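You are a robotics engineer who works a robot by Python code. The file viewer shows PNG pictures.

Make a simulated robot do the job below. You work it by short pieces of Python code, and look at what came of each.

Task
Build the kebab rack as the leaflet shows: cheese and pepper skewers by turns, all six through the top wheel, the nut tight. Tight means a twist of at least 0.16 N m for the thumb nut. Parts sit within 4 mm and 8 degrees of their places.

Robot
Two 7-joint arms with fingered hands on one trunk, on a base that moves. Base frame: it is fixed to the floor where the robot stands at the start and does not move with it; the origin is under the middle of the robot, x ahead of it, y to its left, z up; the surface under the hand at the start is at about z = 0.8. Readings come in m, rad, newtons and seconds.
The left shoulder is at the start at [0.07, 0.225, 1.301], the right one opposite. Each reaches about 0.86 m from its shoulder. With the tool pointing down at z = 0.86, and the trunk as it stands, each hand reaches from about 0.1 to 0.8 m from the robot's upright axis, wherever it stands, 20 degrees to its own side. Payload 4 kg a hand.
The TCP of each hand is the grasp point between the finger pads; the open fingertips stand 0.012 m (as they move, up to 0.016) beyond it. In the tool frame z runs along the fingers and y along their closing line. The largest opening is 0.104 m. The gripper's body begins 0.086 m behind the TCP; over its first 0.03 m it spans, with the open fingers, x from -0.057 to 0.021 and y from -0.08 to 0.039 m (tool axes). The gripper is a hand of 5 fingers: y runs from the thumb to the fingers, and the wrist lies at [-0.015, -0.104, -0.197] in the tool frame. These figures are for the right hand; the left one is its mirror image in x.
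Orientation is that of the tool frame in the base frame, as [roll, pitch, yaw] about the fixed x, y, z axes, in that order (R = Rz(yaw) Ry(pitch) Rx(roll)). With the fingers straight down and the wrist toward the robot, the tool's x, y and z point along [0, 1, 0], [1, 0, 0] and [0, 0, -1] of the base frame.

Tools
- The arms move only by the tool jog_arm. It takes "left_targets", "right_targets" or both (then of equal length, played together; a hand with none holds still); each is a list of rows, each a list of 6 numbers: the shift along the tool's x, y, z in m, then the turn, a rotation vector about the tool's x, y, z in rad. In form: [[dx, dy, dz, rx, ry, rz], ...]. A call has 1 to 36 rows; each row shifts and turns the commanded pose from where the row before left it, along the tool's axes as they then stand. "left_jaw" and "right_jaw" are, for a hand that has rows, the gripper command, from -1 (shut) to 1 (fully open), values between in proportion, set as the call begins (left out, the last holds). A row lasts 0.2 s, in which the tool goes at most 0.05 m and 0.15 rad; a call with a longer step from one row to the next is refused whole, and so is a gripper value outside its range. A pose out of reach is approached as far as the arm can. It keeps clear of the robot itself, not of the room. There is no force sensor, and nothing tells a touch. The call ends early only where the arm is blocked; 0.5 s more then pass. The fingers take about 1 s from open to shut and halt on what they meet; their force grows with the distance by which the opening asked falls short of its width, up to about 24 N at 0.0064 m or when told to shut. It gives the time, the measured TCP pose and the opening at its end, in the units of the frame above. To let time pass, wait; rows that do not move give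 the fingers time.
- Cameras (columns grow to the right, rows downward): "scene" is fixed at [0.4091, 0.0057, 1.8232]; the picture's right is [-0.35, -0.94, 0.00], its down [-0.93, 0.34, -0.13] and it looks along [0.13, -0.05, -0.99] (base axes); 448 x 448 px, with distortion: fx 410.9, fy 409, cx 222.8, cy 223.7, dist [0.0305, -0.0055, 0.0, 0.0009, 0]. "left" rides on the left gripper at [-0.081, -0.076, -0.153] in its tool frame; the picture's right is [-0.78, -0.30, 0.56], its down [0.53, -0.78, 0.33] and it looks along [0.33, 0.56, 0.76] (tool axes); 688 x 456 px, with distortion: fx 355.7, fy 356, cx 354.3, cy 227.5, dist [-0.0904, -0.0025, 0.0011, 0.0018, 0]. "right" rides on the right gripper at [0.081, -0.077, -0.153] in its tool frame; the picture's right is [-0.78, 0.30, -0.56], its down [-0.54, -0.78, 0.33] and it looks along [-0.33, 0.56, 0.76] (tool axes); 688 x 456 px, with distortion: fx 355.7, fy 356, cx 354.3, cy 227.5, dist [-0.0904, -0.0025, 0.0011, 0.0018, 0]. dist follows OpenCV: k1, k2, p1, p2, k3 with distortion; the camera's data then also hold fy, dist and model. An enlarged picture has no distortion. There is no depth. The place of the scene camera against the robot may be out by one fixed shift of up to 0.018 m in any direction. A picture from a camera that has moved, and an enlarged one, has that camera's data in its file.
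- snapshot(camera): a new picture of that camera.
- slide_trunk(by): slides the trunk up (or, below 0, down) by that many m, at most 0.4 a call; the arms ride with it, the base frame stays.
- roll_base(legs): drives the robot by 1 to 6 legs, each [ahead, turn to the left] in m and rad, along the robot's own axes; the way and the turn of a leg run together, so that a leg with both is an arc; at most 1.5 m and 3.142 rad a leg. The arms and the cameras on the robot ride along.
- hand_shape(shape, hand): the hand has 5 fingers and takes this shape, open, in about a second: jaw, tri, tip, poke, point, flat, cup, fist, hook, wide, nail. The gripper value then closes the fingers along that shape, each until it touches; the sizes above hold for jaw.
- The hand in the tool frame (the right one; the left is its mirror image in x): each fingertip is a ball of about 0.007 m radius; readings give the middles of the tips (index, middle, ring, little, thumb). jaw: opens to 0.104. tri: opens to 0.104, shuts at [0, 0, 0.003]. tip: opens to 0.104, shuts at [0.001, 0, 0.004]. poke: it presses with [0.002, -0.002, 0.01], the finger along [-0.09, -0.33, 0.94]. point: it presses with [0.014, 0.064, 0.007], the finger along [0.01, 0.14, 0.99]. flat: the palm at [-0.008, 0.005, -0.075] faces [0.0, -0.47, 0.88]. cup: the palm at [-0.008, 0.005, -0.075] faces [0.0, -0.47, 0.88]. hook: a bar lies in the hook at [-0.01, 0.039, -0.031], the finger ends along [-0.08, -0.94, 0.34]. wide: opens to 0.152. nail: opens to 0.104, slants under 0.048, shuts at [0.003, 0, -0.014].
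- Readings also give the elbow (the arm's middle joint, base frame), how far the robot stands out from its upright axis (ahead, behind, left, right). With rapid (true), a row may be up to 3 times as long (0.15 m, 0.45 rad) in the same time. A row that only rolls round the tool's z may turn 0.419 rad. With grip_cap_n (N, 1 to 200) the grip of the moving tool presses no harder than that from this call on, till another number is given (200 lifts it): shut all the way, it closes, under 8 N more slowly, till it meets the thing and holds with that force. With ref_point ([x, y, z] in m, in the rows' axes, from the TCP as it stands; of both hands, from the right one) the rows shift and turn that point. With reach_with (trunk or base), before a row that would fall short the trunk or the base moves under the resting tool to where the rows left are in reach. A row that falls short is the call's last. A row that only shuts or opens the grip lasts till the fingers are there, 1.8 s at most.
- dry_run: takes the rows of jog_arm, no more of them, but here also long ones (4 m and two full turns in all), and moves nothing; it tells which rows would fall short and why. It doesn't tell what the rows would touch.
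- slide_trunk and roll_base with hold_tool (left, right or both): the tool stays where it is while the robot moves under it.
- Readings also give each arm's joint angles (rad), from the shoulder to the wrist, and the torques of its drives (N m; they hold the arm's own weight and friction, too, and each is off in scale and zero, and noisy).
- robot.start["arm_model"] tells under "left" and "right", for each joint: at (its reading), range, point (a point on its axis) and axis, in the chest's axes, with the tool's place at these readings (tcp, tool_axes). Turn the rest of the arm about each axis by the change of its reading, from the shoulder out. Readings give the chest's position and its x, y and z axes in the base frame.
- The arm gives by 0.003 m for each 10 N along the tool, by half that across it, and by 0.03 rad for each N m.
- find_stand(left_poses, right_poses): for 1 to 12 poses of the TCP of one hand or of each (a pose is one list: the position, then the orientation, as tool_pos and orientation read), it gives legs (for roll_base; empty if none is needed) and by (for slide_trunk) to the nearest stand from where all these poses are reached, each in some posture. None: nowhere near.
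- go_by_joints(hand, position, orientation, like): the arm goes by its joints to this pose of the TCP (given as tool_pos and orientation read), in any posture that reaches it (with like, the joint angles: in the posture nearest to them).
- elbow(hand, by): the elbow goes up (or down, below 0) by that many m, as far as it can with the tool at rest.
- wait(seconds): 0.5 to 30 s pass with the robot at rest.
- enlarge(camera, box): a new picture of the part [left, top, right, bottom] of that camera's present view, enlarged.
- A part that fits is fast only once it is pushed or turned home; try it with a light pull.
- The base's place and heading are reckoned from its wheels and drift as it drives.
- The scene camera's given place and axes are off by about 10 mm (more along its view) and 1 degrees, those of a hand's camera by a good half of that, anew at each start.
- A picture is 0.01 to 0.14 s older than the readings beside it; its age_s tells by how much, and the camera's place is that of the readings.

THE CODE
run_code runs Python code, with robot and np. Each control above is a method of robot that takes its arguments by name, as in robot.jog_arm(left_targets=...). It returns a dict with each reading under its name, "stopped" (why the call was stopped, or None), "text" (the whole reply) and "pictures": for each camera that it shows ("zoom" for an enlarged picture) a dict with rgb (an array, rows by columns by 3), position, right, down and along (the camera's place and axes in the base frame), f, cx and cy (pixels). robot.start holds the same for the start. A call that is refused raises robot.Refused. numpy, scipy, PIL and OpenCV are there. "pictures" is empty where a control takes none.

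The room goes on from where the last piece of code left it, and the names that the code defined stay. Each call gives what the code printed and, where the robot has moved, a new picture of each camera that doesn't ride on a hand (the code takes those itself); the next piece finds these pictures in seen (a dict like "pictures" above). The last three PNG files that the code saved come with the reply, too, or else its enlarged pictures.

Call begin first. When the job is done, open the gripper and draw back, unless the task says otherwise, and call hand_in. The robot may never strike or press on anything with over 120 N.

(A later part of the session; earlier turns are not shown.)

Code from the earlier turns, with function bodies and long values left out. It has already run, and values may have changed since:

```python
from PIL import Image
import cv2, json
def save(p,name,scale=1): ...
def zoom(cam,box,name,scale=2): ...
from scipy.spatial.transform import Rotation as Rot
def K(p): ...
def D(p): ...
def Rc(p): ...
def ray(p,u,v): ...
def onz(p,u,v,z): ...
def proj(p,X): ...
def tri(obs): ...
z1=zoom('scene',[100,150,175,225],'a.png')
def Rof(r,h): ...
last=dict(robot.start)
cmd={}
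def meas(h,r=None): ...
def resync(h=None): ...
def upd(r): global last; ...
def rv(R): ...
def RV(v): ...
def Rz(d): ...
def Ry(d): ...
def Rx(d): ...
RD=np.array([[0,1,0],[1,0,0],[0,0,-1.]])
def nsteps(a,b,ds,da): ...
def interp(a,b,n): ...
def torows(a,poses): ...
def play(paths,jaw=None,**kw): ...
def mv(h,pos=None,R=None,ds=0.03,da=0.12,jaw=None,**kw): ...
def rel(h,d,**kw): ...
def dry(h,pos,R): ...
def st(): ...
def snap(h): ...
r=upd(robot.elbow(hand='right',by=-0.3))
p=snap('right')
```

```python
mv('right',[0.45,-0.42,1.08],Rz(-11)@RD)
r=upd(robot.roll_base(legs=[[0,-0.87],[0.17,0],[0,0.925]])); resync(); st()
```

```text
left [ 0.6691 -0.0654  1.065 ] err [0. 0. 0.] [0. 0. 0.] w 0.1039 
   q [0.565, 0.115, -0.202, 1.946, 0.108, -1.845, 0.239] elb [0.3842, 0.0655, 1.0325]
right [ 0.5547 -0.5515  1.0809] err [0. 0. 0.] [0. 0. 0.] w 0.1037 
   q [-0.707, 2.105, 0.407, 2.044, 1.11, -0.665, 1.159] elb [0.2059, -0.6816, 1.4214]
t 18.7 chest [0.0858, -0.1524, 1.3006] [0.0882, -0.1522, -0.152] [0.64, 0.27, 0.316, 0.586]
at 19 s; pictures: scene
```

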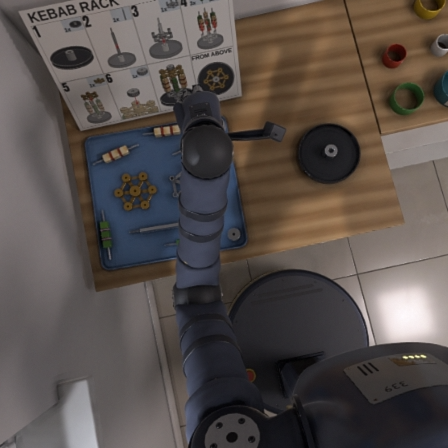

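```python
def wall_y(x): return 0.30-0.14*(x-0.49)
_play=play
def play(paths,jaw=None,chunk=None,**kw):
    n=max(len(v) for v in paths.values())
    for h in paths: paths[h]=paths[h]+[paths[h][-1]]*(n-len(paths[h]))
    i=0
    while i<n:
        if chunk: c=chunk
        elif 'left' in paths:
            e=last['left_elbow']; gap=wall_y(e[0])-e[1]
            c=8 if gap>0.28 else (4 if gap>0.19 else 2)
        else: c=36
        g0=wall_y(last['left_elbow'][0])-last['left_elbow'][1]
        if not _play({h:ps[i:i+c] for h,ps in paths.items()},jaw if i==0 else None,**kw): return False
        i+=c
        e=last['left_elbow']; gap=wall_y(e[0])-e[1]
        if 'left' in paths and gap<0.125 and gap<g0-0.002:
            print('ELBOW GUARD',e); return False
    return True
def zat(cam,X,rad,p=None,name=None,scale=1.3):
    p=p or snap(cam)
    uv=proj(p,X)[0]; dist=(np.array(X)-p['position'])@p['along']
    H,W=p['rgb'].shape[:2]
    if dist<0.02: return None
    s=max(rad/dist*p['f'],20)
    if not(0<uv[0]<W and 0<uv[1]<H): return None
    s=min(s,H/2)
    l=np.clip(uv[0]-s,0,W-2*s); t=np.clip(uv[1]-s,0,H-2*s)
    z=robot.enlarge(camera=cam,box=[int(round(l)),int(round(t)),int(round(l+2*s)),int(round(t+2*s))])['pictures']['zoom']
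    z['cam']=cam
    if cam!='scene': z['tool']=meas(cam); z['cmd']=cmd[cam]
    if name: save(z,name,scale)
    return z
GW=np.array([0.66,0.005,0.825]); BW=np.array([0.69,0.136,0.815]); NUT=np.array([0.50,-0.058,0.815]); BOSS=np.array([0.60,-0.345,0.84])
def lookpose(h,X,R,dist=0.30,u=0.41,v=0.0):
    s=1 if h=='right' else -1
    c=np.array([0.081*s,-0.0765,-0.153]); al=np.array([-0.3335*s,0.556,0.761]); rt=np.array([-0.777,0.295*s,-0.556*s]); dn=np.array([-0.534*s,-0.777,0.333])
    d=al-s*u*rt+v*dn; d/=np.linalg.norm(d)
    return np.array(X)-R@(c+d*dist)
R=Rz(-8)@RD; P=lookpose('left',GW,R,0.32); print(P, dry('left',P,R))
mv('left',P,R); st()
p=snap('left'); save(p,'a.png',1.5)
z=zat('left',GW,0.07,p,'b.png',2); print(z['rgb'].shape,{k:v for k,v in z.items() if k!='rgb'},p['position'])
```

```text
[0.6188 0.0881 0.9649] every row is in reach
left fingertips at the last pose, as now bent (base frame): [[0.675, 0.074, 0.962], [0.678, 0.091, 0.961], [0.681, 0.108, 0.965], [0.68, 0.123, 0.984], [0.56, 0.096, 0.963]]
left [0.618  0.0886 0.9654] err [-0.8259  0.4823  0.5171] [-0.1735  0.0007  0.1049] w 0.1039 
   q [0.103, 0.457, 0.072, 2.07, 0.424, -1.511, 0.166] elb [0.2579, 0.1968, 1.0097]
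right [ 0.5546 -0.5516  1.0811] err [-0.1 -0.1  0.2] [0. 0. 0.] w 0.1037 
   q [-0.707, 2.105, 0.407, 2.044, 1.108, -0.665, 1.159] elb [0.2035, -0.6832, 1.4196]
t 22.2 chest [0.0859, -0.1523, 1.3009] [0.0882, -0.1522, -0.152] [0.6, 0.27, 0.439, 0.586]
(452, 688, 3) {'position': array([0.532 , 0.0197, 1.1191]), 'right': array([-0.4015, -0.7298, -0.5534]), 'down': array([-0.6975,  0.6352, -0.3317]), 'along': array([ 0.5936,  0.2528, -0.7641]), 'f': 916.2, 'cx': -41.1, 'cy': 231.0, 'age_s': 0.032, 'cam': 'left', 'tool': (array([0.618 , 0.0886, 0.9654]), array([[ 0.1374,  0.9905, -0.    ],
       [ 0.9905, -0.1374, -0.003 ],
       [-0.003 ,  0.0004, -1.    ]])), 'cmd': (array([0.6188, 0.0881, 0.9649]), array([[ 0.1392,  0.9903, -0.    ],
       [ 0.9903, -0.1392, -0.    ],
       [ 0.    ,  0.    , -1.    ]]))} [0.532  0.0197 1.1191]
at 22 s; pictures: scene, a.png, b.png
```

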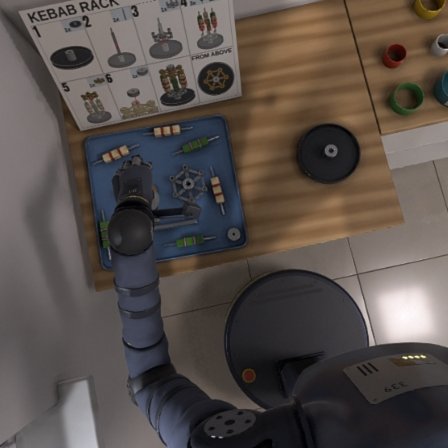

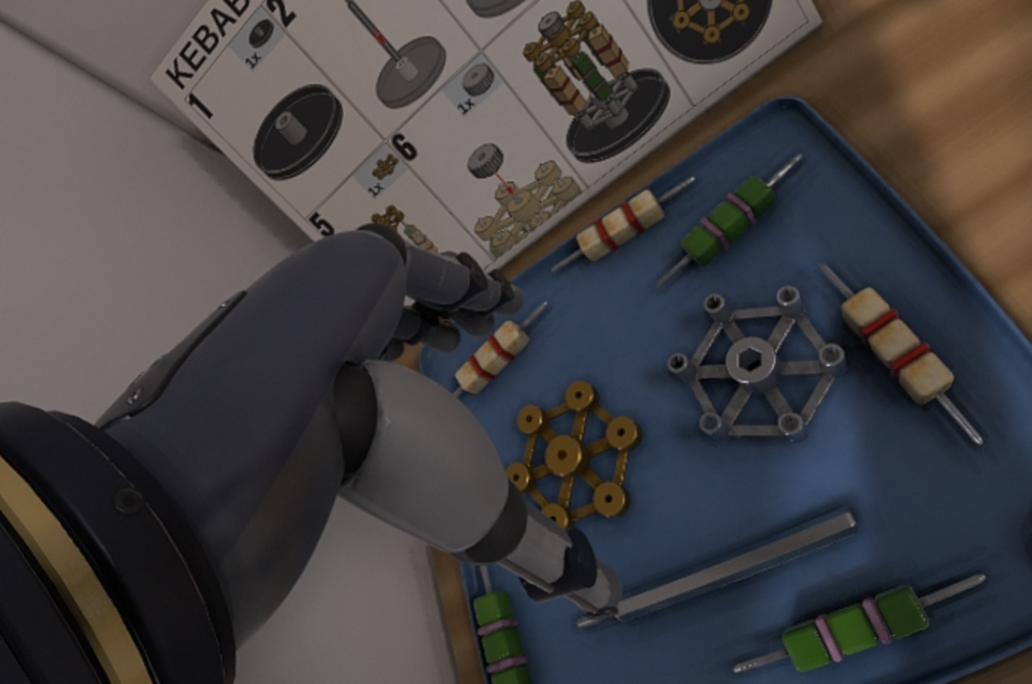

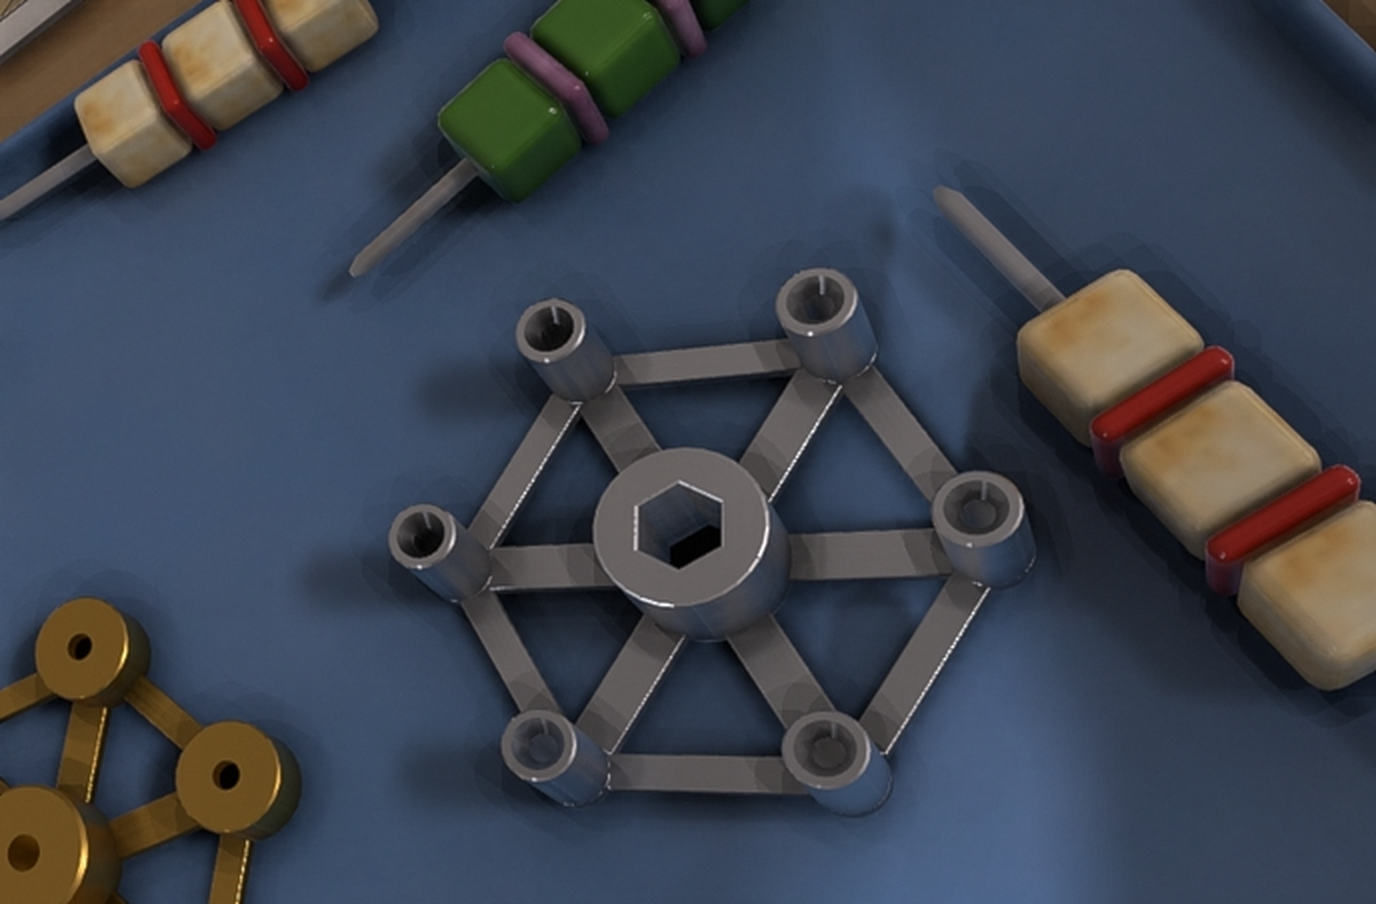

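```python
views=[]
def grab(cam):
    p=snap(cam); v={'cam':cam,'full':p}
    for n,X,rad in (('GW',GW,0.06),('BW',BW,0.065),('NUT',NUT,0.035),('BOSS',BOSS,0.04)):
        z=zat(cam,X,rad,p)
        if z is not None: v[n]=z
    views.append(v); return v
grab('left')
L=[(GW,Rz(30)@RD,0.32),(BW,Rz(60)@RD,0.33),(GW,Rz(70)@RD@Rx(15),0.30),(GW,Rz(30)@RD@Ry(-20),0.30),(GW,Rz(25)@RD@Rx(-20),0.33),(GW,Rz(25)@RD@Ry(15),0.36)]
for X,R,d in L:
    P=lookpose('left',X,R,d); print(P, P+R@[0.015,-0.104,-0.197], dry('left',P,R).split('\n')[0])
    if not mv('left',P,R): break
    grab('left'); print(last['left_elbow'],last['left_joint angles'])
def sheet(ps,name,w=460,cols=3):
    ims=[cv2.resize(np.asarray(p['rgb'] if isinstance(p,dict) else p),(w,int(w*2/3)),interpolation=cv2.INTER_AREA) for p in ps]
    while len(ims)%cols: ims.append(ims[0]*0)
    Image.fromarray(np.vstack([np.hstack(ims[i:i+cols]) for i in range(0,len(ims),cols)])).save(name)
sheet([v['full'] for v in views],'a.png')
for v in views:
    p=v['full']; print(p['tool'][1].T@(p['position']-p['tool'][0])*1000, p['cmd'][1].T@(p['position']-p['cmd'][0])*1000)
```

```text
[0.5764 0.0451 0.9649] [0.4788 0.0061 1.1619] every row is in reach
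[0.2495, 0.12, 0.979] [0.103, 0.213, -0.162, 2.208, -0.258, -1.827, 0.747]
[0.5956 0.1254 0.964 ] [0.5306 0.0428 1.161 ] every row is in reach
[0.2802, 0.1056, 0.9862] [0.199, 0.185, -0.014, 2.044, -0.442, -1.948, 0.969]
[0.5839 0.0207 0.9539] [ 0.5529 -0.0207  1.1711] left hand would fall short: row 3 (row 3: the arm would meet the robot's body; short by 0.023 m and 0.07 rad; another posture of the arm reaches the last pose; with reach_with the robot looks for a place from which the rows are in reach)
left off by [0.0032 0.0237 0.001 ] [ 0.0476 -0.0246 -0.0324]
time_s: 28.0
left_tool_pos: [0.5871, 0.0444, 0.9549]
left_orientation: [-2.933, 0.006, 2.76]
left_width: 0.1039
left_shape: jaw
left_fingertips: [[-0.0061, 0.0579, 0.0027], [0.0105, 0.0592, 0.0042], [0.0278, 0.0605, 0.0007], [0.0427, 0.0564, -0.0189], [-0.0001, -0.0584, 0.0024]]
left_joint angles: [0.29, -0.15, 0.066, 1.967, -0.654, -2.018, 0.946]
left_joint torques: [10.5, -0.96, -0.61, 5.62, -0.
[ -80.5207  -75.6581 -153.49  ] [ -79.8357  -76.459  -154.2171]
[ -79.2807  -75.7941 -152.6599] [ -78.7789  -77.4475 -153.1171]
[ -79.5279  -76.5835 -154.3752] [ -78.695   -76.7379 -153.5645]
at 28 s; pictures: scene, a.png
```

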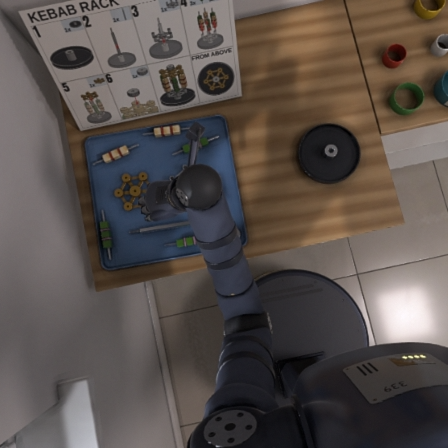

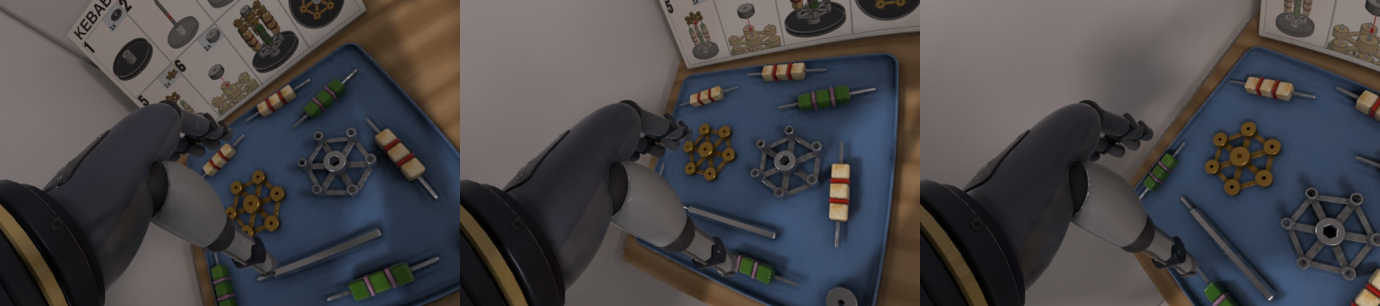

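```python
def mv(h,pos=None,R=None,ds=0.03,da=0.12,jaw=None,check=True,**kw):
    b=(np.array(pos,float) if pos is not None else cmd[h][0],R if R is not None else cmd[h][1])
    if check and nsteps(cmd[h],b,0.01,0.05)>1:
        t=dry(h,*b).split('\n')[0]
        if not t.startswith('every row'): print('NOT MOVED',h,t); return False
    return play({h:interp(cmd[h],b,nsteps(cmd[h],b,ds,da))},{h:jaw} if jaw is not None else None,**kw)
grab('left')
L=[(GW,Rz(30)@RD@Ry(-20),0.30),(GW,Rz(25)@RD@Rx(-20),0.33),(GW,Rz(25)@RD@Ry(15),0.36),(NUT,Rz(-10)@RD@Rx(10),0.33),(BOSS,Rz(-30)@RD,0.30),(BOSS,Rz(-60)@RD@Rx(-15),0.30),(BOSS,Rz(-10)@RD@Ry(20),0.32)]
for X,R,d in L:
    P=lookpose('left',X,R,d); print(P, P+R@[0.015,-0.104,-0.197])
    if not mv('left',P,R): continue
    grab('left'); print(last['left_elbow'],last['left_joint angles'])
sheet([v['full'] for v in views],'a.png')
```

```text
[0.5647 0.0814 0.913 ] [0.4339 0.1    1.0929]
[0.1476, 0.165, 0.9889] [-0.241, 0.291, 0.108, 2.215, 0.103, -1.29, 0.871]
[0.5335 0.0304 0.9458] [ 0.3775 -0.0258  1.0953]
[0.1362, 0.1363, 0.9828] [-0.248, 0.232, -0.363, 2.325, -0.695, -1.422, 0.92]
[0.5862 0.0012 1.0152] [ 0.5074 -0.0758  1.2093]
[0.3033, 0.0177, 0.9904] [0.319, -0.058, -0.26, 2.089, -0.67, -2.014, 0.339]
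[0.4841 0.0224 0.9716] [0.4195 0.049  1.1836]
[0.2033, 0.1258, 0.9785] [-0.054, 0.208, 0.002, 2.443, 0.202, -1.897, 0.148]
[ 0.6001 -0.2563  0.9616] [ 0.5175 -0.1913  1.1586]
[0.387, 0.0591, 1.0363] [0.593, 0.138, -0.833, 1.772, 0.223, -1.489, 0.541]
[ 0.6294 -0.2423  0.946 ] [ 0.5667 -0.1036  1.1093]
[0.3845, 0.1399, 1.0501] [0.586, 0.386, -0.82, 1.698, 0.754, -0.916, -0.08]
[ 0.5526 -0.3122  0.9976] [ 0.441  -0.3466  1.1879]
[0.4068, -0.0572, 1.0869] [0.801, -0.195, -1.157, 1.525, -0.084, -1.99, 0.897]
at 43 s; pictures: scene, a.png
```

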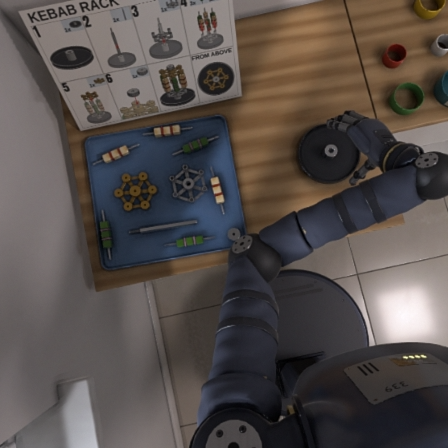

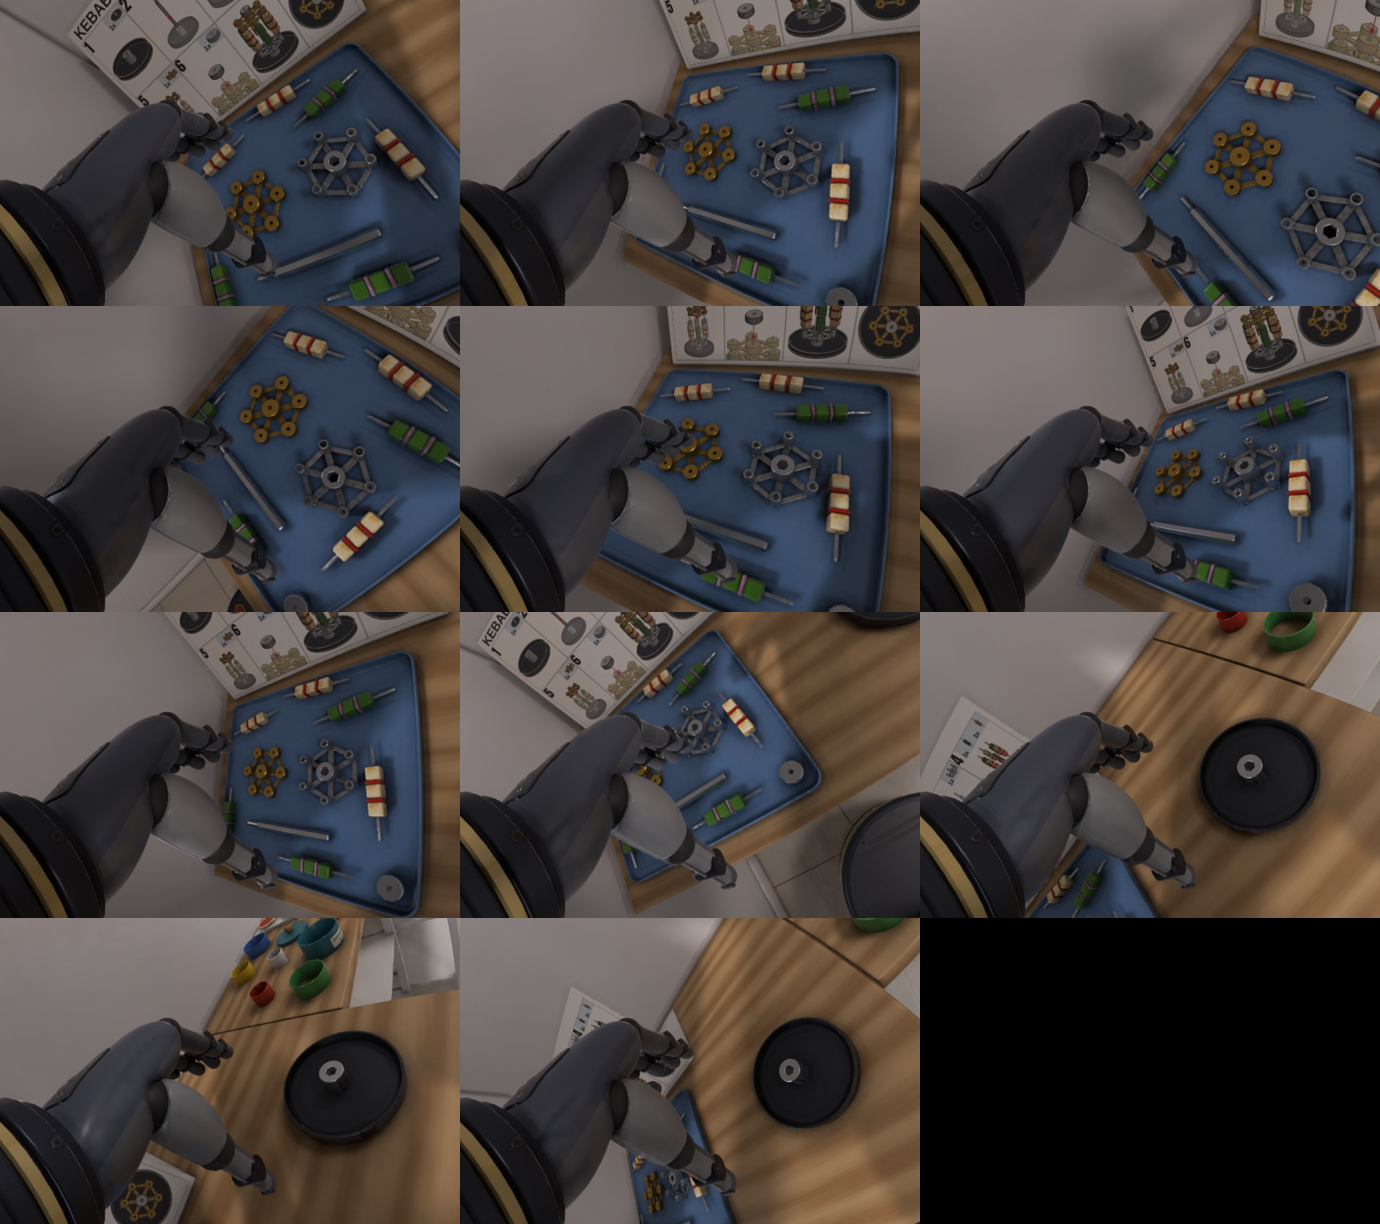

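```python
LPARK=(np.array([0.76,0.06,1.30]),Rz(-8)@RD@Rx(-40))
mv('left',[0.66,-0.10,1.15],Rz(-8)@RD@Rx(-20)); mv('left',*LPARK); st()
L=[(BOSS,Rz(-10)@RD,0.32),(BOSS,Rz(30)@RD@Rx(-15),0.30),(BOSS,Rz(-35)@RD@Ry(15),0.30),(NUT,Rz(10)@RD@Rx(10),0.33),(GW,Rz(0)@RD,0.32),(GW,Rz(-30)@RD@Ry(15),0.34),(GW,Rz(40)@RD,0.30),(GW,Rz(20)@RD@Rx(-20),0.33),(GW,Rz(10)@RD@Ry(20),0.30),(GW,Rz(70)@RD,0.36)]
for X,R,d in L:
    P=lookpose('right',X,R,d); print(P, P+R@[-0.015,-0.104,-0.197])
    if not mv('right',P,R): continue
    grab('right'); print(last['right_elbow'],last['right_joint angles'])
sheet([v['full'] for v in views if v['cam']=='right'],'a.png')
```

```text
ELBOW GUARD [0.4399, 0.1942, 1.1356]
ELBOW GUARD [0.4338, 0.224, 1.1539]
left [ 0.6816 -0.0674  1.1849] err [-0.6222 -2.9556  1.5667] [ 0.3324 -0.1035 -0.4683] w 0.1039 
   q [0.918, 0.682, -0.714, 2.178, 0.377, -1.583, 0.887] elb [0.4338, 0.224, 1.1539]
right [ 0.5552 -0.5528  1.08  ] err [ 0.5 -1.3 -0.9] [0. 0. 0.] w 0.1037 
   q [-0.709, 2.105, 0.407, 2.044, 1.107, -0.665, 1.161] elb [0.2056, -0.6807, 1.4232]
t 47.7 chest [0.0852, -0.1525, 1.3017] [0.0882, -0.1522, -0.152] [0.642, 0.27, 0.5, 0.586]
[ 0.5352 -0.4113  0.9799] [ 0.4301 -0.408   1.1769]
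[0.3411, -0.6148, 1.3881] [-1.169, 2.477, 0.607, 2.173, 0.593, -0.92, 1.995]
[ 0.5741 -0.4487  0.946 ] [ 0.4505 -0.5374  1.1093]
[0.338, -0.6191, 1.3882] [-1.159, 2.482, 0.213, 1.878, -1.058, -0.478, 2.923]
[ 0.5031 -0.4062  0.9375] [ 0.3803 -0.4002  1.1239]
NOT MOVED right right hand would fall short: row 5, 6, 7, 8, 9 (row 5: joint 1, 2 at its end (1 is at the shoulder); short by 0.008 m and 0.105 rad; another posture of the arm reaches the last pose; with reach_with the robot looks for a place from which the rows are in reach)
[ 0.4841 -0.1384  0.9716] [ 0.4195 -0.165   1.1836]
NOT MOVED right right hand would fall short: row 2, 3, 4, 5, 6, 7, 8, 9 (row 2: joint 1, 2 at its end (1 is at the shoulder); short by 0.008 m and 0.017 rad; another posture of the arm reaches the last pose; with reach_with the robot looks for a place from which the rows are in reach)
[ 0.6077 -0.0716  0.9649] [ 0.5037 -0.0866  1.1619]
NOT MOVED right right hand would fall short: row 1, 2, 3, 4, 5, 6, 7, 8, 9, 10 (row 1: joint 1, 2 at its end (1 is at the shoulder); short by 0.009 m and 0.017 rad; another posture of the arm reaches the last pose; with reach_with the robot looks for a place from which the rows are in reach)
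[ 0.5504 -0.0641  0.958 ] [ 0.4276 -0.0688  1.1445]
NOT MOVED right right hand would fall short: row 1, 2, 3, 4, 5, 6, 7, 8, 9, 10 (row 1: joint 1, 2 at its end (1 is at the shoulder); short by 0.01 m and 0.035 rad; another posture of the arm reaches the last pose; with reach_with the robot looks for a place from which the rows are in reach)
[ 0.6755 -0.0823  0.9466] [ 0.6054 -0.1607  1.1436]
NOT MOVED right right hand would fall short: row 1, 2, 3, 4, 5, 6, 7, 8, 9, 10 (row 1: joint 1, 2 at its end (1 is at the shoulder); short by 0.017 m and 0.017 rad; another posture of the arm reaches the last pose; with reach_with the robot looks for a place from which the rows are in reach)
[ 0.5885 -0.1024  0.9458] [ 0.4385 -0.1729  1.0953]
NOT MOVED right right hand would fall short: row 1, 2, 3, 4, 5, 6, 7, 8, 9 (row 1: joint 1, 2 at its end (1 is at the shoulder); short by 0.018 m and 0.017 rad; another posture of the arm reaches the last pose; with reach_with the robot looks for a place from which the rows are in reach)
[ 0.6361 -0.1148  0.913 ] [ 0.5479 -0.2131  1.0929]
NOT MOVED right right hand would fall short: row 1, 2, 3, 4, 5, 6, 7, 8, 9 (row 1: joint 1, 2 at its end (1 is at the shoulder); short by 0.02 m and 0.035 rad; another posture of the arm reaches the last pose; with reach_with the robot looks for a place from which the rows are in reach)
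[ 0.708  -0.0853  1.0015] [ 0.6866 -0.1882  1.1985]
NOT MOVED right right hand would fall short: row 1, 2, 3, 4, 5, 6, 7, 8, 9, 10 (row 1: joint 1, 2 at its end (1 is at the shoulder); short by 0.007 m and 0.017 rad; another posture of the arm reaches the last pose; with reach_with the robot looks for a place from which the rows are in reach)
at 51 s; pictures: scene, a.png
```

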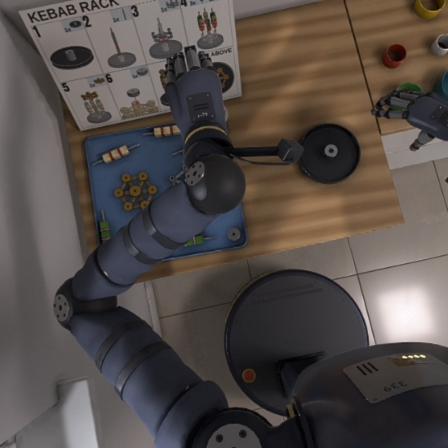

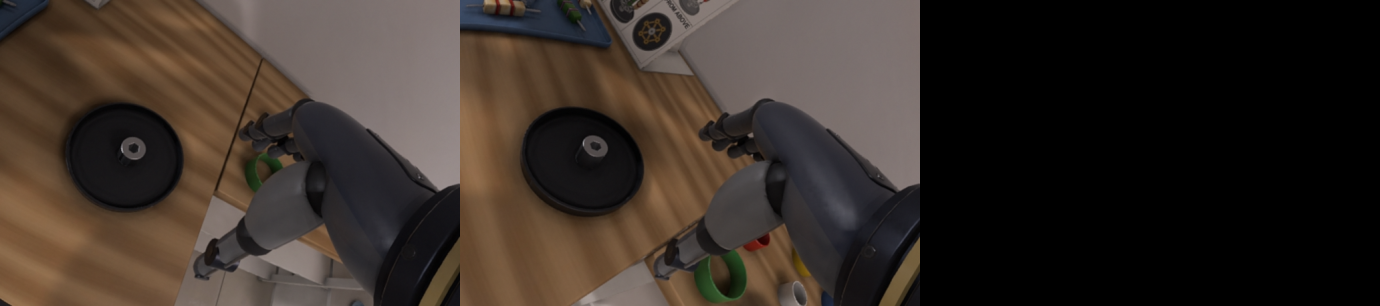

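```python
r=upd(robot.elbow(hand='left',by=-0.08)); st()
from scipy.optimize import least_squares
AM=robot.start['arm_model']
def chest(r=None):
    r=r or last
    return np.array(r['chest position'],float),np.array(r['chest axes'],float).T
def fk(h,q,ch=None,allpts=False):
    m=AM[h]; R=np.eye(3); t=np.zeros(3); pts=[]
    for i in range(7):
        a=np.array(m['axis'][i]); a=a/np.linalg.norm(a); p=np.array(m['point'][i])
        pts.append(R@p+t)
        Ri=RV(a*(q[i]-m['at'][i])); t=t+R@(p-Ri@p); R=R@Ri
    c,C=ch or chest()
    P=C@(R@np.array(m['tcp'])+t)+c; RR=C@R@np.array(m['tool_axes']).T
    if allpts: return P,RR,[C@x+c for x in pts]
    return P,RR
for h in ('left','right'):
    P,R,pts=fk(h,last[h+'_joint angles'],allpts=True); print(P-meas(h)[0],rv(R@meas(h)[1].T),pts[3])
def ik(h,P,R,q0,ch=None,w=0.002,q2=None):
    rg=np.array(AM[h]['range']); q0=np.clip(np.array(q0,float),rg[:,0]+.03,rg[:,1]-.03)
    def f(q):
        p,r=fk(h,q,ch); e=[p-P,0.3*rv(r@R.T),w*(q-q0)]
        if q2 is not None: e.append([0.1*(q[1]-q2)])
        return np.concatenate(e)
    s=least_squares(f,q0,bounds=(rg[:,0]+.02,rg[:,1]-.02)); return s.x,np.linalg.norm(s.fun[:6])
for q2 in (0.3,0.6,0.9):
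    q,e=ik('right',np.array([0.58,-0.42,1.03]),Rz(10)@RD,[0.3,q2,0,1.9,0,-1.5,0],q2=q2); print(q,e,fk('right',q,allpts=True)[2][3])
```

```text
left [ 0.6815 -0.0674  1.1846] err [-0.7222 -2.9556  1.2667] [ 0.4866  0.1644 -0.2953] w 0.1039 
   q [0.691, 0.351, -0.367, 2.178, 0.164, -1.695, 0.494] elb [0.4145, 0.1353, 1.0728]
right [ 0.5753 -0.4502  0.9461] err [ 1.1716 -1.5187  0.1276] [0.0932 0.0677 0.2066] w 0.1037 
   q [-1.164, 2.48, 0.215, 1.876, -1.058, -0.48, 2.922] elb [0.338, -0.6191, 1.3882]
t 52.5 chest [0.0864, -0.1533, 1.3019] [0.0882, -0.1522, -0.152] [0.642, 0.27, 0.401, 0.502]
[-0.0001  0.0003  0.0006] [-0.0033  0.0006 -0.0005] [0.4157 0.1331 1.0734]
[0.0001 0.0006 0.0005] [ 0.0021 -0.0017  0.0001] [ 0.339  -0.6201  1.3879]
[ 0.4171  0.2998 -0.1674  2.0326  0.4456 -1.7111  0.0528] 8.491695957079781e-06 [ 0.2527 -0.5008  1.0207]
[ 0.5188  0.5995 -0.4286  2.0326  0.6479 -1.5375  0.3361] 1.860709984561261e-05 [ 0.247  -0.586   1.0702]
[ 0.8367  0.8979 -0.9097  2.0326  0.823  -1.2679  0.6349] 8.182011506215666e-05 [ 0.2535 -0.6567  1.1648]
at 52 s; pictures: scene
```

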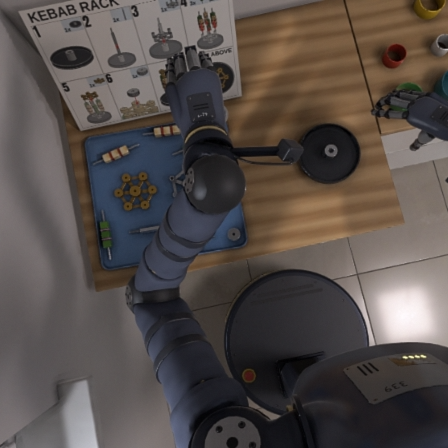

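```python
def eul(R): return [float(x) for x in Rot.from_matrix(R).as_euler('xyz')]
def gbj(h,P,R,like=None):
    kw={} if like is None else {'like':[float(x) for x in like]}
    r=upd(robot.go_by_joints(hand=h,position=[float(x) for x in P],orientation=eul(R),**kw))
    m=meas(h)
    if np.linalg.norm(m[0]-P)<0.005 and not r.get('stopped'): cmd[h]=(np.array(P,float),R)
    else: resync(h); print('gbj off',m[0]-P)
    return r
mv('left',*LPARK); st()
print(rel('right',[0.03,-0.02,0.08]))
P=np.array([0.58,-0.47,1.06]);R=Rz(10)@RD
q,e=ik('right',P,R,[0.5,.6,-.4,2,.6,-1.5,0.3],q2=0.6); print(q,e)
r=gbj('right',P,R,q); st()
```

```text
ELBOW GUARD [0.429, 0.1889, 1.1111]
left [0.7473 0.0395 1.2846] err [-1.5889 -2.7222  1.2667] [ 0.2493  0.1236 -0.3532] w 0.1039 
   q [0.782, 0.522, -0.099, 2.04, 0.393, -1.431, 0.309] elb [0.429, 0.1889, 1.1111]
right [ 0.575  -0.4487  0.9457] err [ 0.8716 -0.0187 -0.2724] [0.0932 0.0677 0.2066] w 0.1037 
   q [-1.164, 2.48, 0.215, 1.876, -1.058, -0.478, 2.922] elb [0.338, -0.6191, 1.3882]
t 55.1 chest [0.0864, -0.153, 1.3008] [0.0882, -0.1522, -0.152] [0.684, 0.27, 0.461, 0.501]
True
[ 0.5172  0.6001 -0.2353  2.0043  0.7302 -1.6247  0.184 ] 6.453772748073978e-06
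left [0.7473 0.0391 1.2847] err [-1.5889 -3.1222  1.3667] [ 0.2493  0.1236 -0.3532] w 0.1039 
   q [0.782, 0.522, -0.101, 2.04, 0.391, -1.431, 0.309] elb [0.4281, 0.1917, 1.1073]
right [ 0.5807 -0.4695  1.0599] err [ 0.7  0.5 -0.1] [ 0.1386 -0.1264 -0.019 ] w 0.1037 
   q [0.52, 0.613, -0.248, 2.002, 0.742, -1.609, 0.194] elb [0.2447, -0.5907, 1.0744]
t 60.8 chest [0.0862, -0.1527, 1.3008] [0.0882, -0.1522, -0.152] [0.685, 0.27, 0.46, 0.488]
at 61 s; pictures: scene
```

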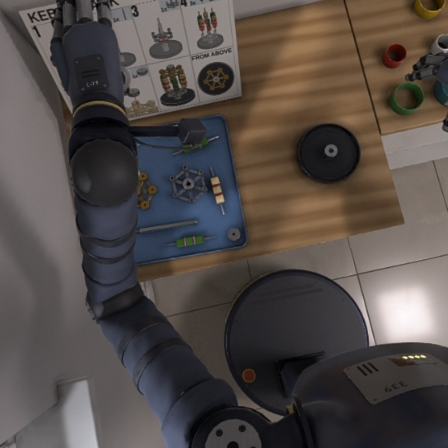

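```python
L=[(BOSS,Rz(-35)@RD@Ry(15),0.32),(NUT,Rz(10)@RD@Rx(-5),0.33),(GW,Rz(0)@RD,0.32),(GW,Rz(-30)@RD@Ry(15),0.34),(GW,Rz(40)@RD,0.30),(GW,Rz(20)@RD@Rx(-20),0.33),(GW,Rz(10)@RD@Ry(20),0.30),(GW,Rz(60)@RD@Rx(-15),0.33)]
for X,R,d in L:
    P=lookpose('right',X,R,d); print(P, P+R@[-0.015,-0.104,-0.197])
    if not mv('right',P,R): continue
    grab('right'); print(last['right_elbow'],last['right_joint angles'])
sheet([v['full'] for v in views if v['cam']=='right'],'a.png')
```

```text
[ 0.4939 -0.4052  0.9553] [ 0.3712 -0.3992  1.1417]
[0.1197, -0.4947, 0.9883] [-0.024, 0.358, -0.29, 2.314, -0.01, -1.567, 0.976]
[ 0.4452 -0.1453  0.9586] [ 0.3288 -0.181   1.1457]
[0.1833, -0.3974, 0.973] [0.169, 0.063, -1.033, 2.187, -0.304, -1.656, 0.634]
[ 0.6077 -0.0716  0.9649] [ 0.5037 -0.0866  1.1619]
[0.3619, -0.3527, 1.0789] [0.792, -0.152, -1.14, 1.464, 0.113, -1.585, 1.033]
[ 0.5504 -0.0641  0.958 ] [ 0.4276 -0.0688  1.1445]
[0.3658, -0.3626, 1.0763] [0.805, -0.105, -1.374, 1.641, 0.089, -1.792, 1.85]
[ 0.6755 -0.0823  0.9466] [ 0.6054 -0.1607  1.1436]
[0.4284, -0.4164, 1.1864] [1.201, 0.012, -1.518, 1.176, 0.958, -0.866, 0.431]
[ 0.5885 -0.1024  0.9458] [ 0.4385 -0.1729  1.0953]
[0.3666, -0.478, 1.0986] [0.901, 0.223, -1.532, 1.789, -0.012, -1.155, 1.248]
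[ 0.6361 -0.1148  0.913 ] [ 0.5479 -0.2131  1.0929]
[0.3803, -0.473, 1.1151] [0.951, 0.209, -1.382, 1.461, 0.588, -0.906, 1.131]
[ 0.6797 -0.1138  0.9544] [ 0.617  -0.2524  1.1177]
[0.4147, -0.4838, 1.1856] [1.22, 0.216, -1.604, 1.244, 1.504, -0.466, -0.29]
at 76 s; pictures: scene, a.png
```

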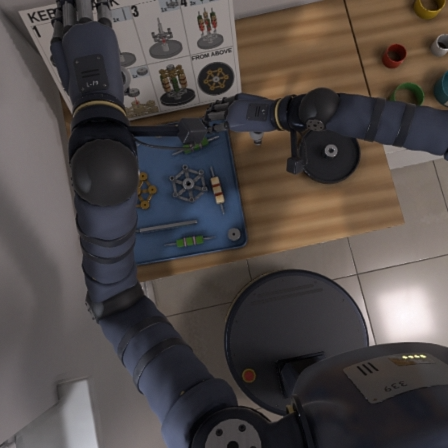

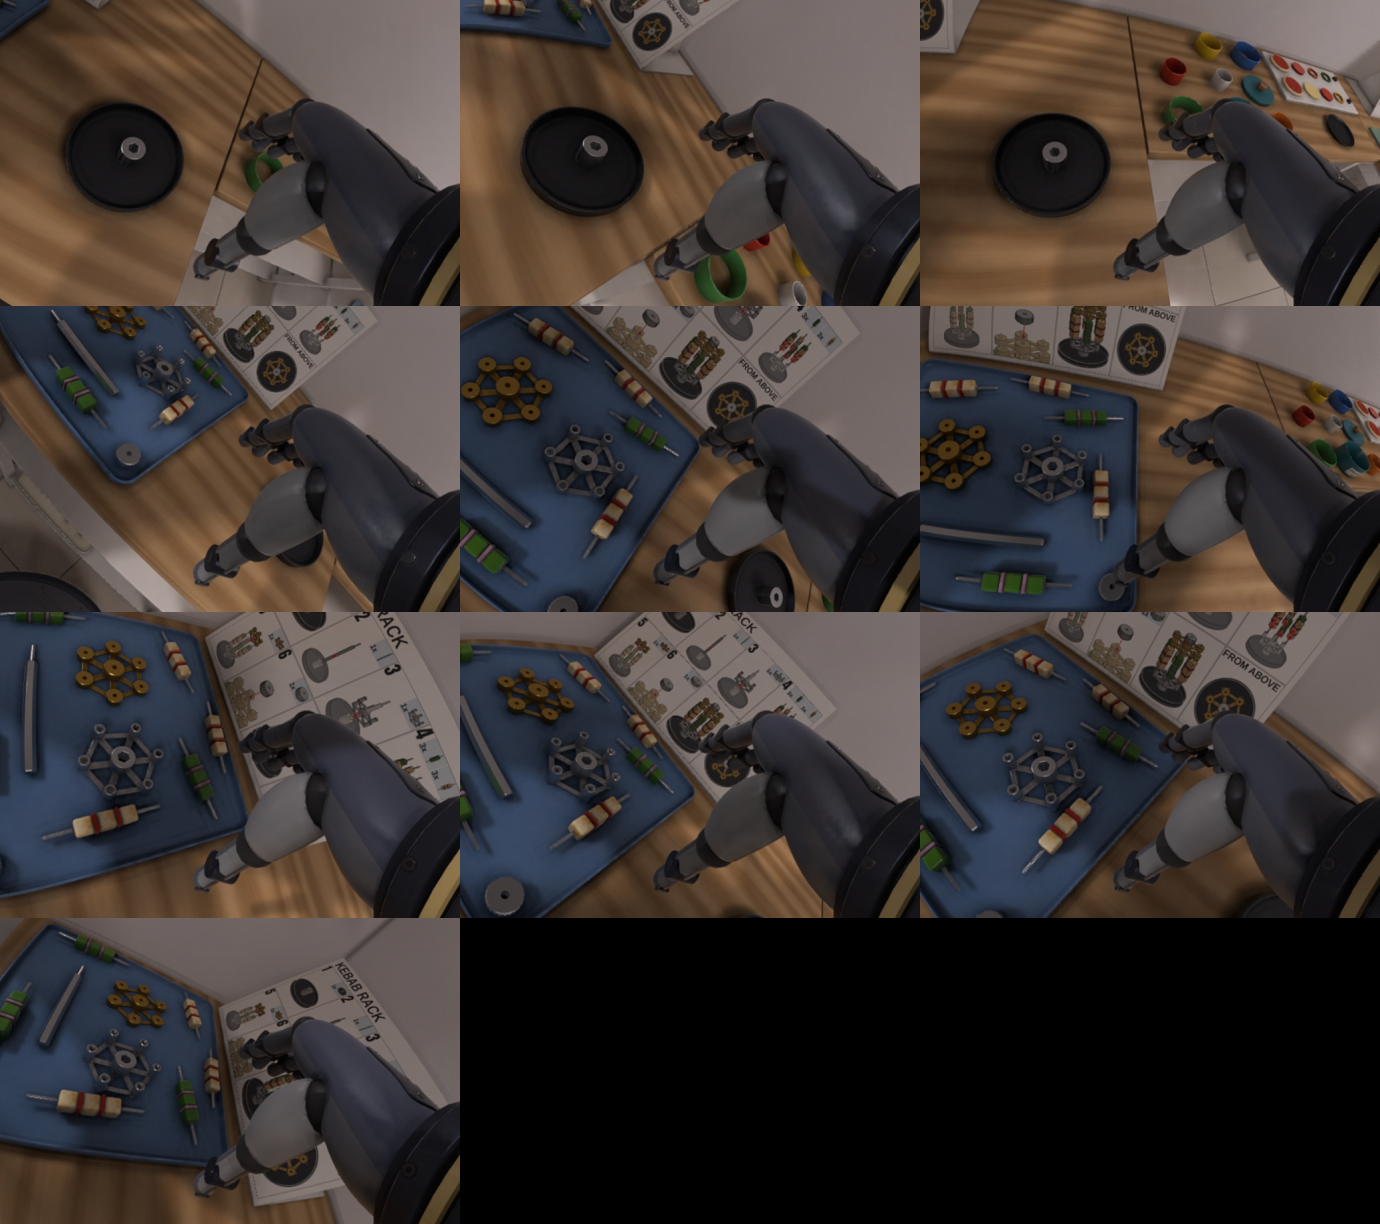

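```python
from scipy.ndimage import map_coordinates, gaussian_filter
def circ(c,r,n=36,R=None):
    a=np.arange(n)*2*np.pi/n; d=np.stack([np.cos(a),np.sin(a),0*a],1)
    if R is not None: d=d@R.T
    return np.array(c)+r*d,d
def ring6(c,ang,r=0.042): return [np.array(c)+r*np.array([np.cos(ang+k*np.pi/3),np.sin(ang+k*np.pi/3),0]) for k in range(6)]
def model(n,m):
    if n=='GW': # x y z ang Rr ro ri dzh rh
        cs=ring6(m[:3],m[3],m[4]); return [(c,m[5]) for c in cs]+[(c,m[6]) for c in cs]+[(m[:3]+[0,0,m[7]],m[8])]
    if n=='BW':
        cs=ring6(m[:3],m[3],m[4]); return [(c,m[5]) for c in cs]+[(c,m[6]) for c in cs]+[(m[:3]+[0,0,m[7]],m[8])]
    if n=='NUT': return [(m[:3],m[3]),(m[:3],m[4])]
    if n=='BOSS': return [(m[:3],m[3])]
def grads(p,s=1.0):
    im=np.asarray(p['rgb']).astype(np.float32)
    im=np.sqrt(im+8)*10
    im=cv2.GaussianBlur(im,(0,0),s)
    return cv2.Sobel(im,cv2.CV_32F,1,0,ksize=3)/8,cv2.Sobel(im,cv2.CV_32F,0,1,ksize=3)/8
def curve_px(p,circles,n=36):
    U=[];N=[];I=[]
    for i,(c,r) in enumerate(circles):
        X,d=circ(c,r,n); u=proj(p,X); t=np.roll(u,-1,0)-np.roll(u,1,0); t/=np.linalg.norm(t,axis=1)[:,None]
        U.append(u);N.append(np.stack([t[:,1],-t[:,0]],1));I+= [(i,k) for k in range(n)]
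    return np.vstack(U),np.vstack(N),np.array(I)
def coarse(p,circles,rng,step=2,s=2.0):
    gx,gy=grads(p,s); U,N,I=curve_px(p,circles,24); H,W=gx.shape[:2]
    sh=np.arange(-rng,rng+1,step); best=np.zeros((len(sh),len(sh)))
    for u,nn in zip(U,N):
        xs=np.round(u[0]+sh).astype(int); ys=np.round(u[1]+sh).astype(int)
        ok=((ys>=0)&(ys<H))[:,None]&((xs>=0)&(xs<W))[None,:]
        ix=np.ix_(np.clip(ys,0,H-1),np.clip(xs,0,W-1))
        g=np.linalg.norm(gx[ix]*nn[0]+gy[ix]*nn[1],axis=2)-np.linalg.norm(gx[ix]*nn[1]-gy[ix]*nn[0],axis=2)
        best+=np.clip(g,-3,3)*ok
    j,i=np.unravel_index(best.argmax(),best.shape)
    return np.array([sh[i],sh[j]],float),best.max()/len(U)
def overlay(p,U,col=(0,255,0),im=None,sc=1):
    if im is None:
        im=np.ascontiguousarray(np.asarray(p['rgb']).astype(np.uint8))
        if sc!=1: im=cv2.resize(im,None,fx=sc,fy=sc,interpolation=cv2.INTER_CUBIC)
    for u in U:
        if np.all(np.abs(u)<1e4): cv2.circle(im,(int(round(((u[0]+.5)*sc-.5)*8)),int(round(((u[1]+.5)*sc-.5)*8))),8,col,-1,cv2.LINE_AA,3)
    return im
v=views[0]['GW']
a=onz(z,551/2,327/2,0.828); c=onz(z,680/2,524/2,0.828); print(a,c,np.degrees(np.arctan2(*(a-c)[1::-1])))
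a=onz(z1,311/2,331/2,0.815); b=onz(z1,535/2,654/2,0.815); print(a,b,np.degrees(np.arctan2(*(a-b)[1::-1])))
M={'GW':np.array([c[0],c[1],0.828,np.arctan2(*(onz(z,551/2,327/2,0.828)-onz(z,826/2,748/2,0.828))[1::-1]),0.042,0.0059,0.0043,0.002,0.0133]),
   'BW':np.array([0.69,0.14,0.815,np.arctan2(*(a-b)[1::-1]),0.042,0.0103,0.0026,0.005,0.013]),
   'NUT':np.array([0.50,-0.055,0.815,0.0155,0.003]),'BOSS':np.array([0.60,-0.345,0.845,0.015])}
obs=[]
for vi,v in enumerate(views):
    for n in M:
        if n in v:
            p=v[n]; dist=(M[n][:3]-p['position'])@p['along']; sh,sc=coarse(p,model(n,M[n]),int(0.022/dist*p['f'])//2*2)
            obs.append(dict(vi=vi,n=n,p=p,sh=sh,sc=sc))
ims=[]
for i,o in enumerate(obs):
    im=overlay(o['p'],curve_px(o['p'],model(o['n'],M[o['n']]))[0]+o['sh']); cv2.putText(im,'%d %s %.2f'%(i,o['n'],o['sc']),(10,40),0,1.4,(255,255,0),3); ims.append(im)
print(len(ims)); sheet(ims[:30],'a.png',300,5); sheet(ims[30:],'b.png',300,5)
```

```text
[0.6903 0.0053 0.828 ] [0.6487 0.0112 0.828 ] -8.156228885156592
[0.7305 0.1464 0.815 ] [0.6486 0.1243 0.815 ] 15.097749474334927
57
at 76 s; pictures: a.png, b.png
```

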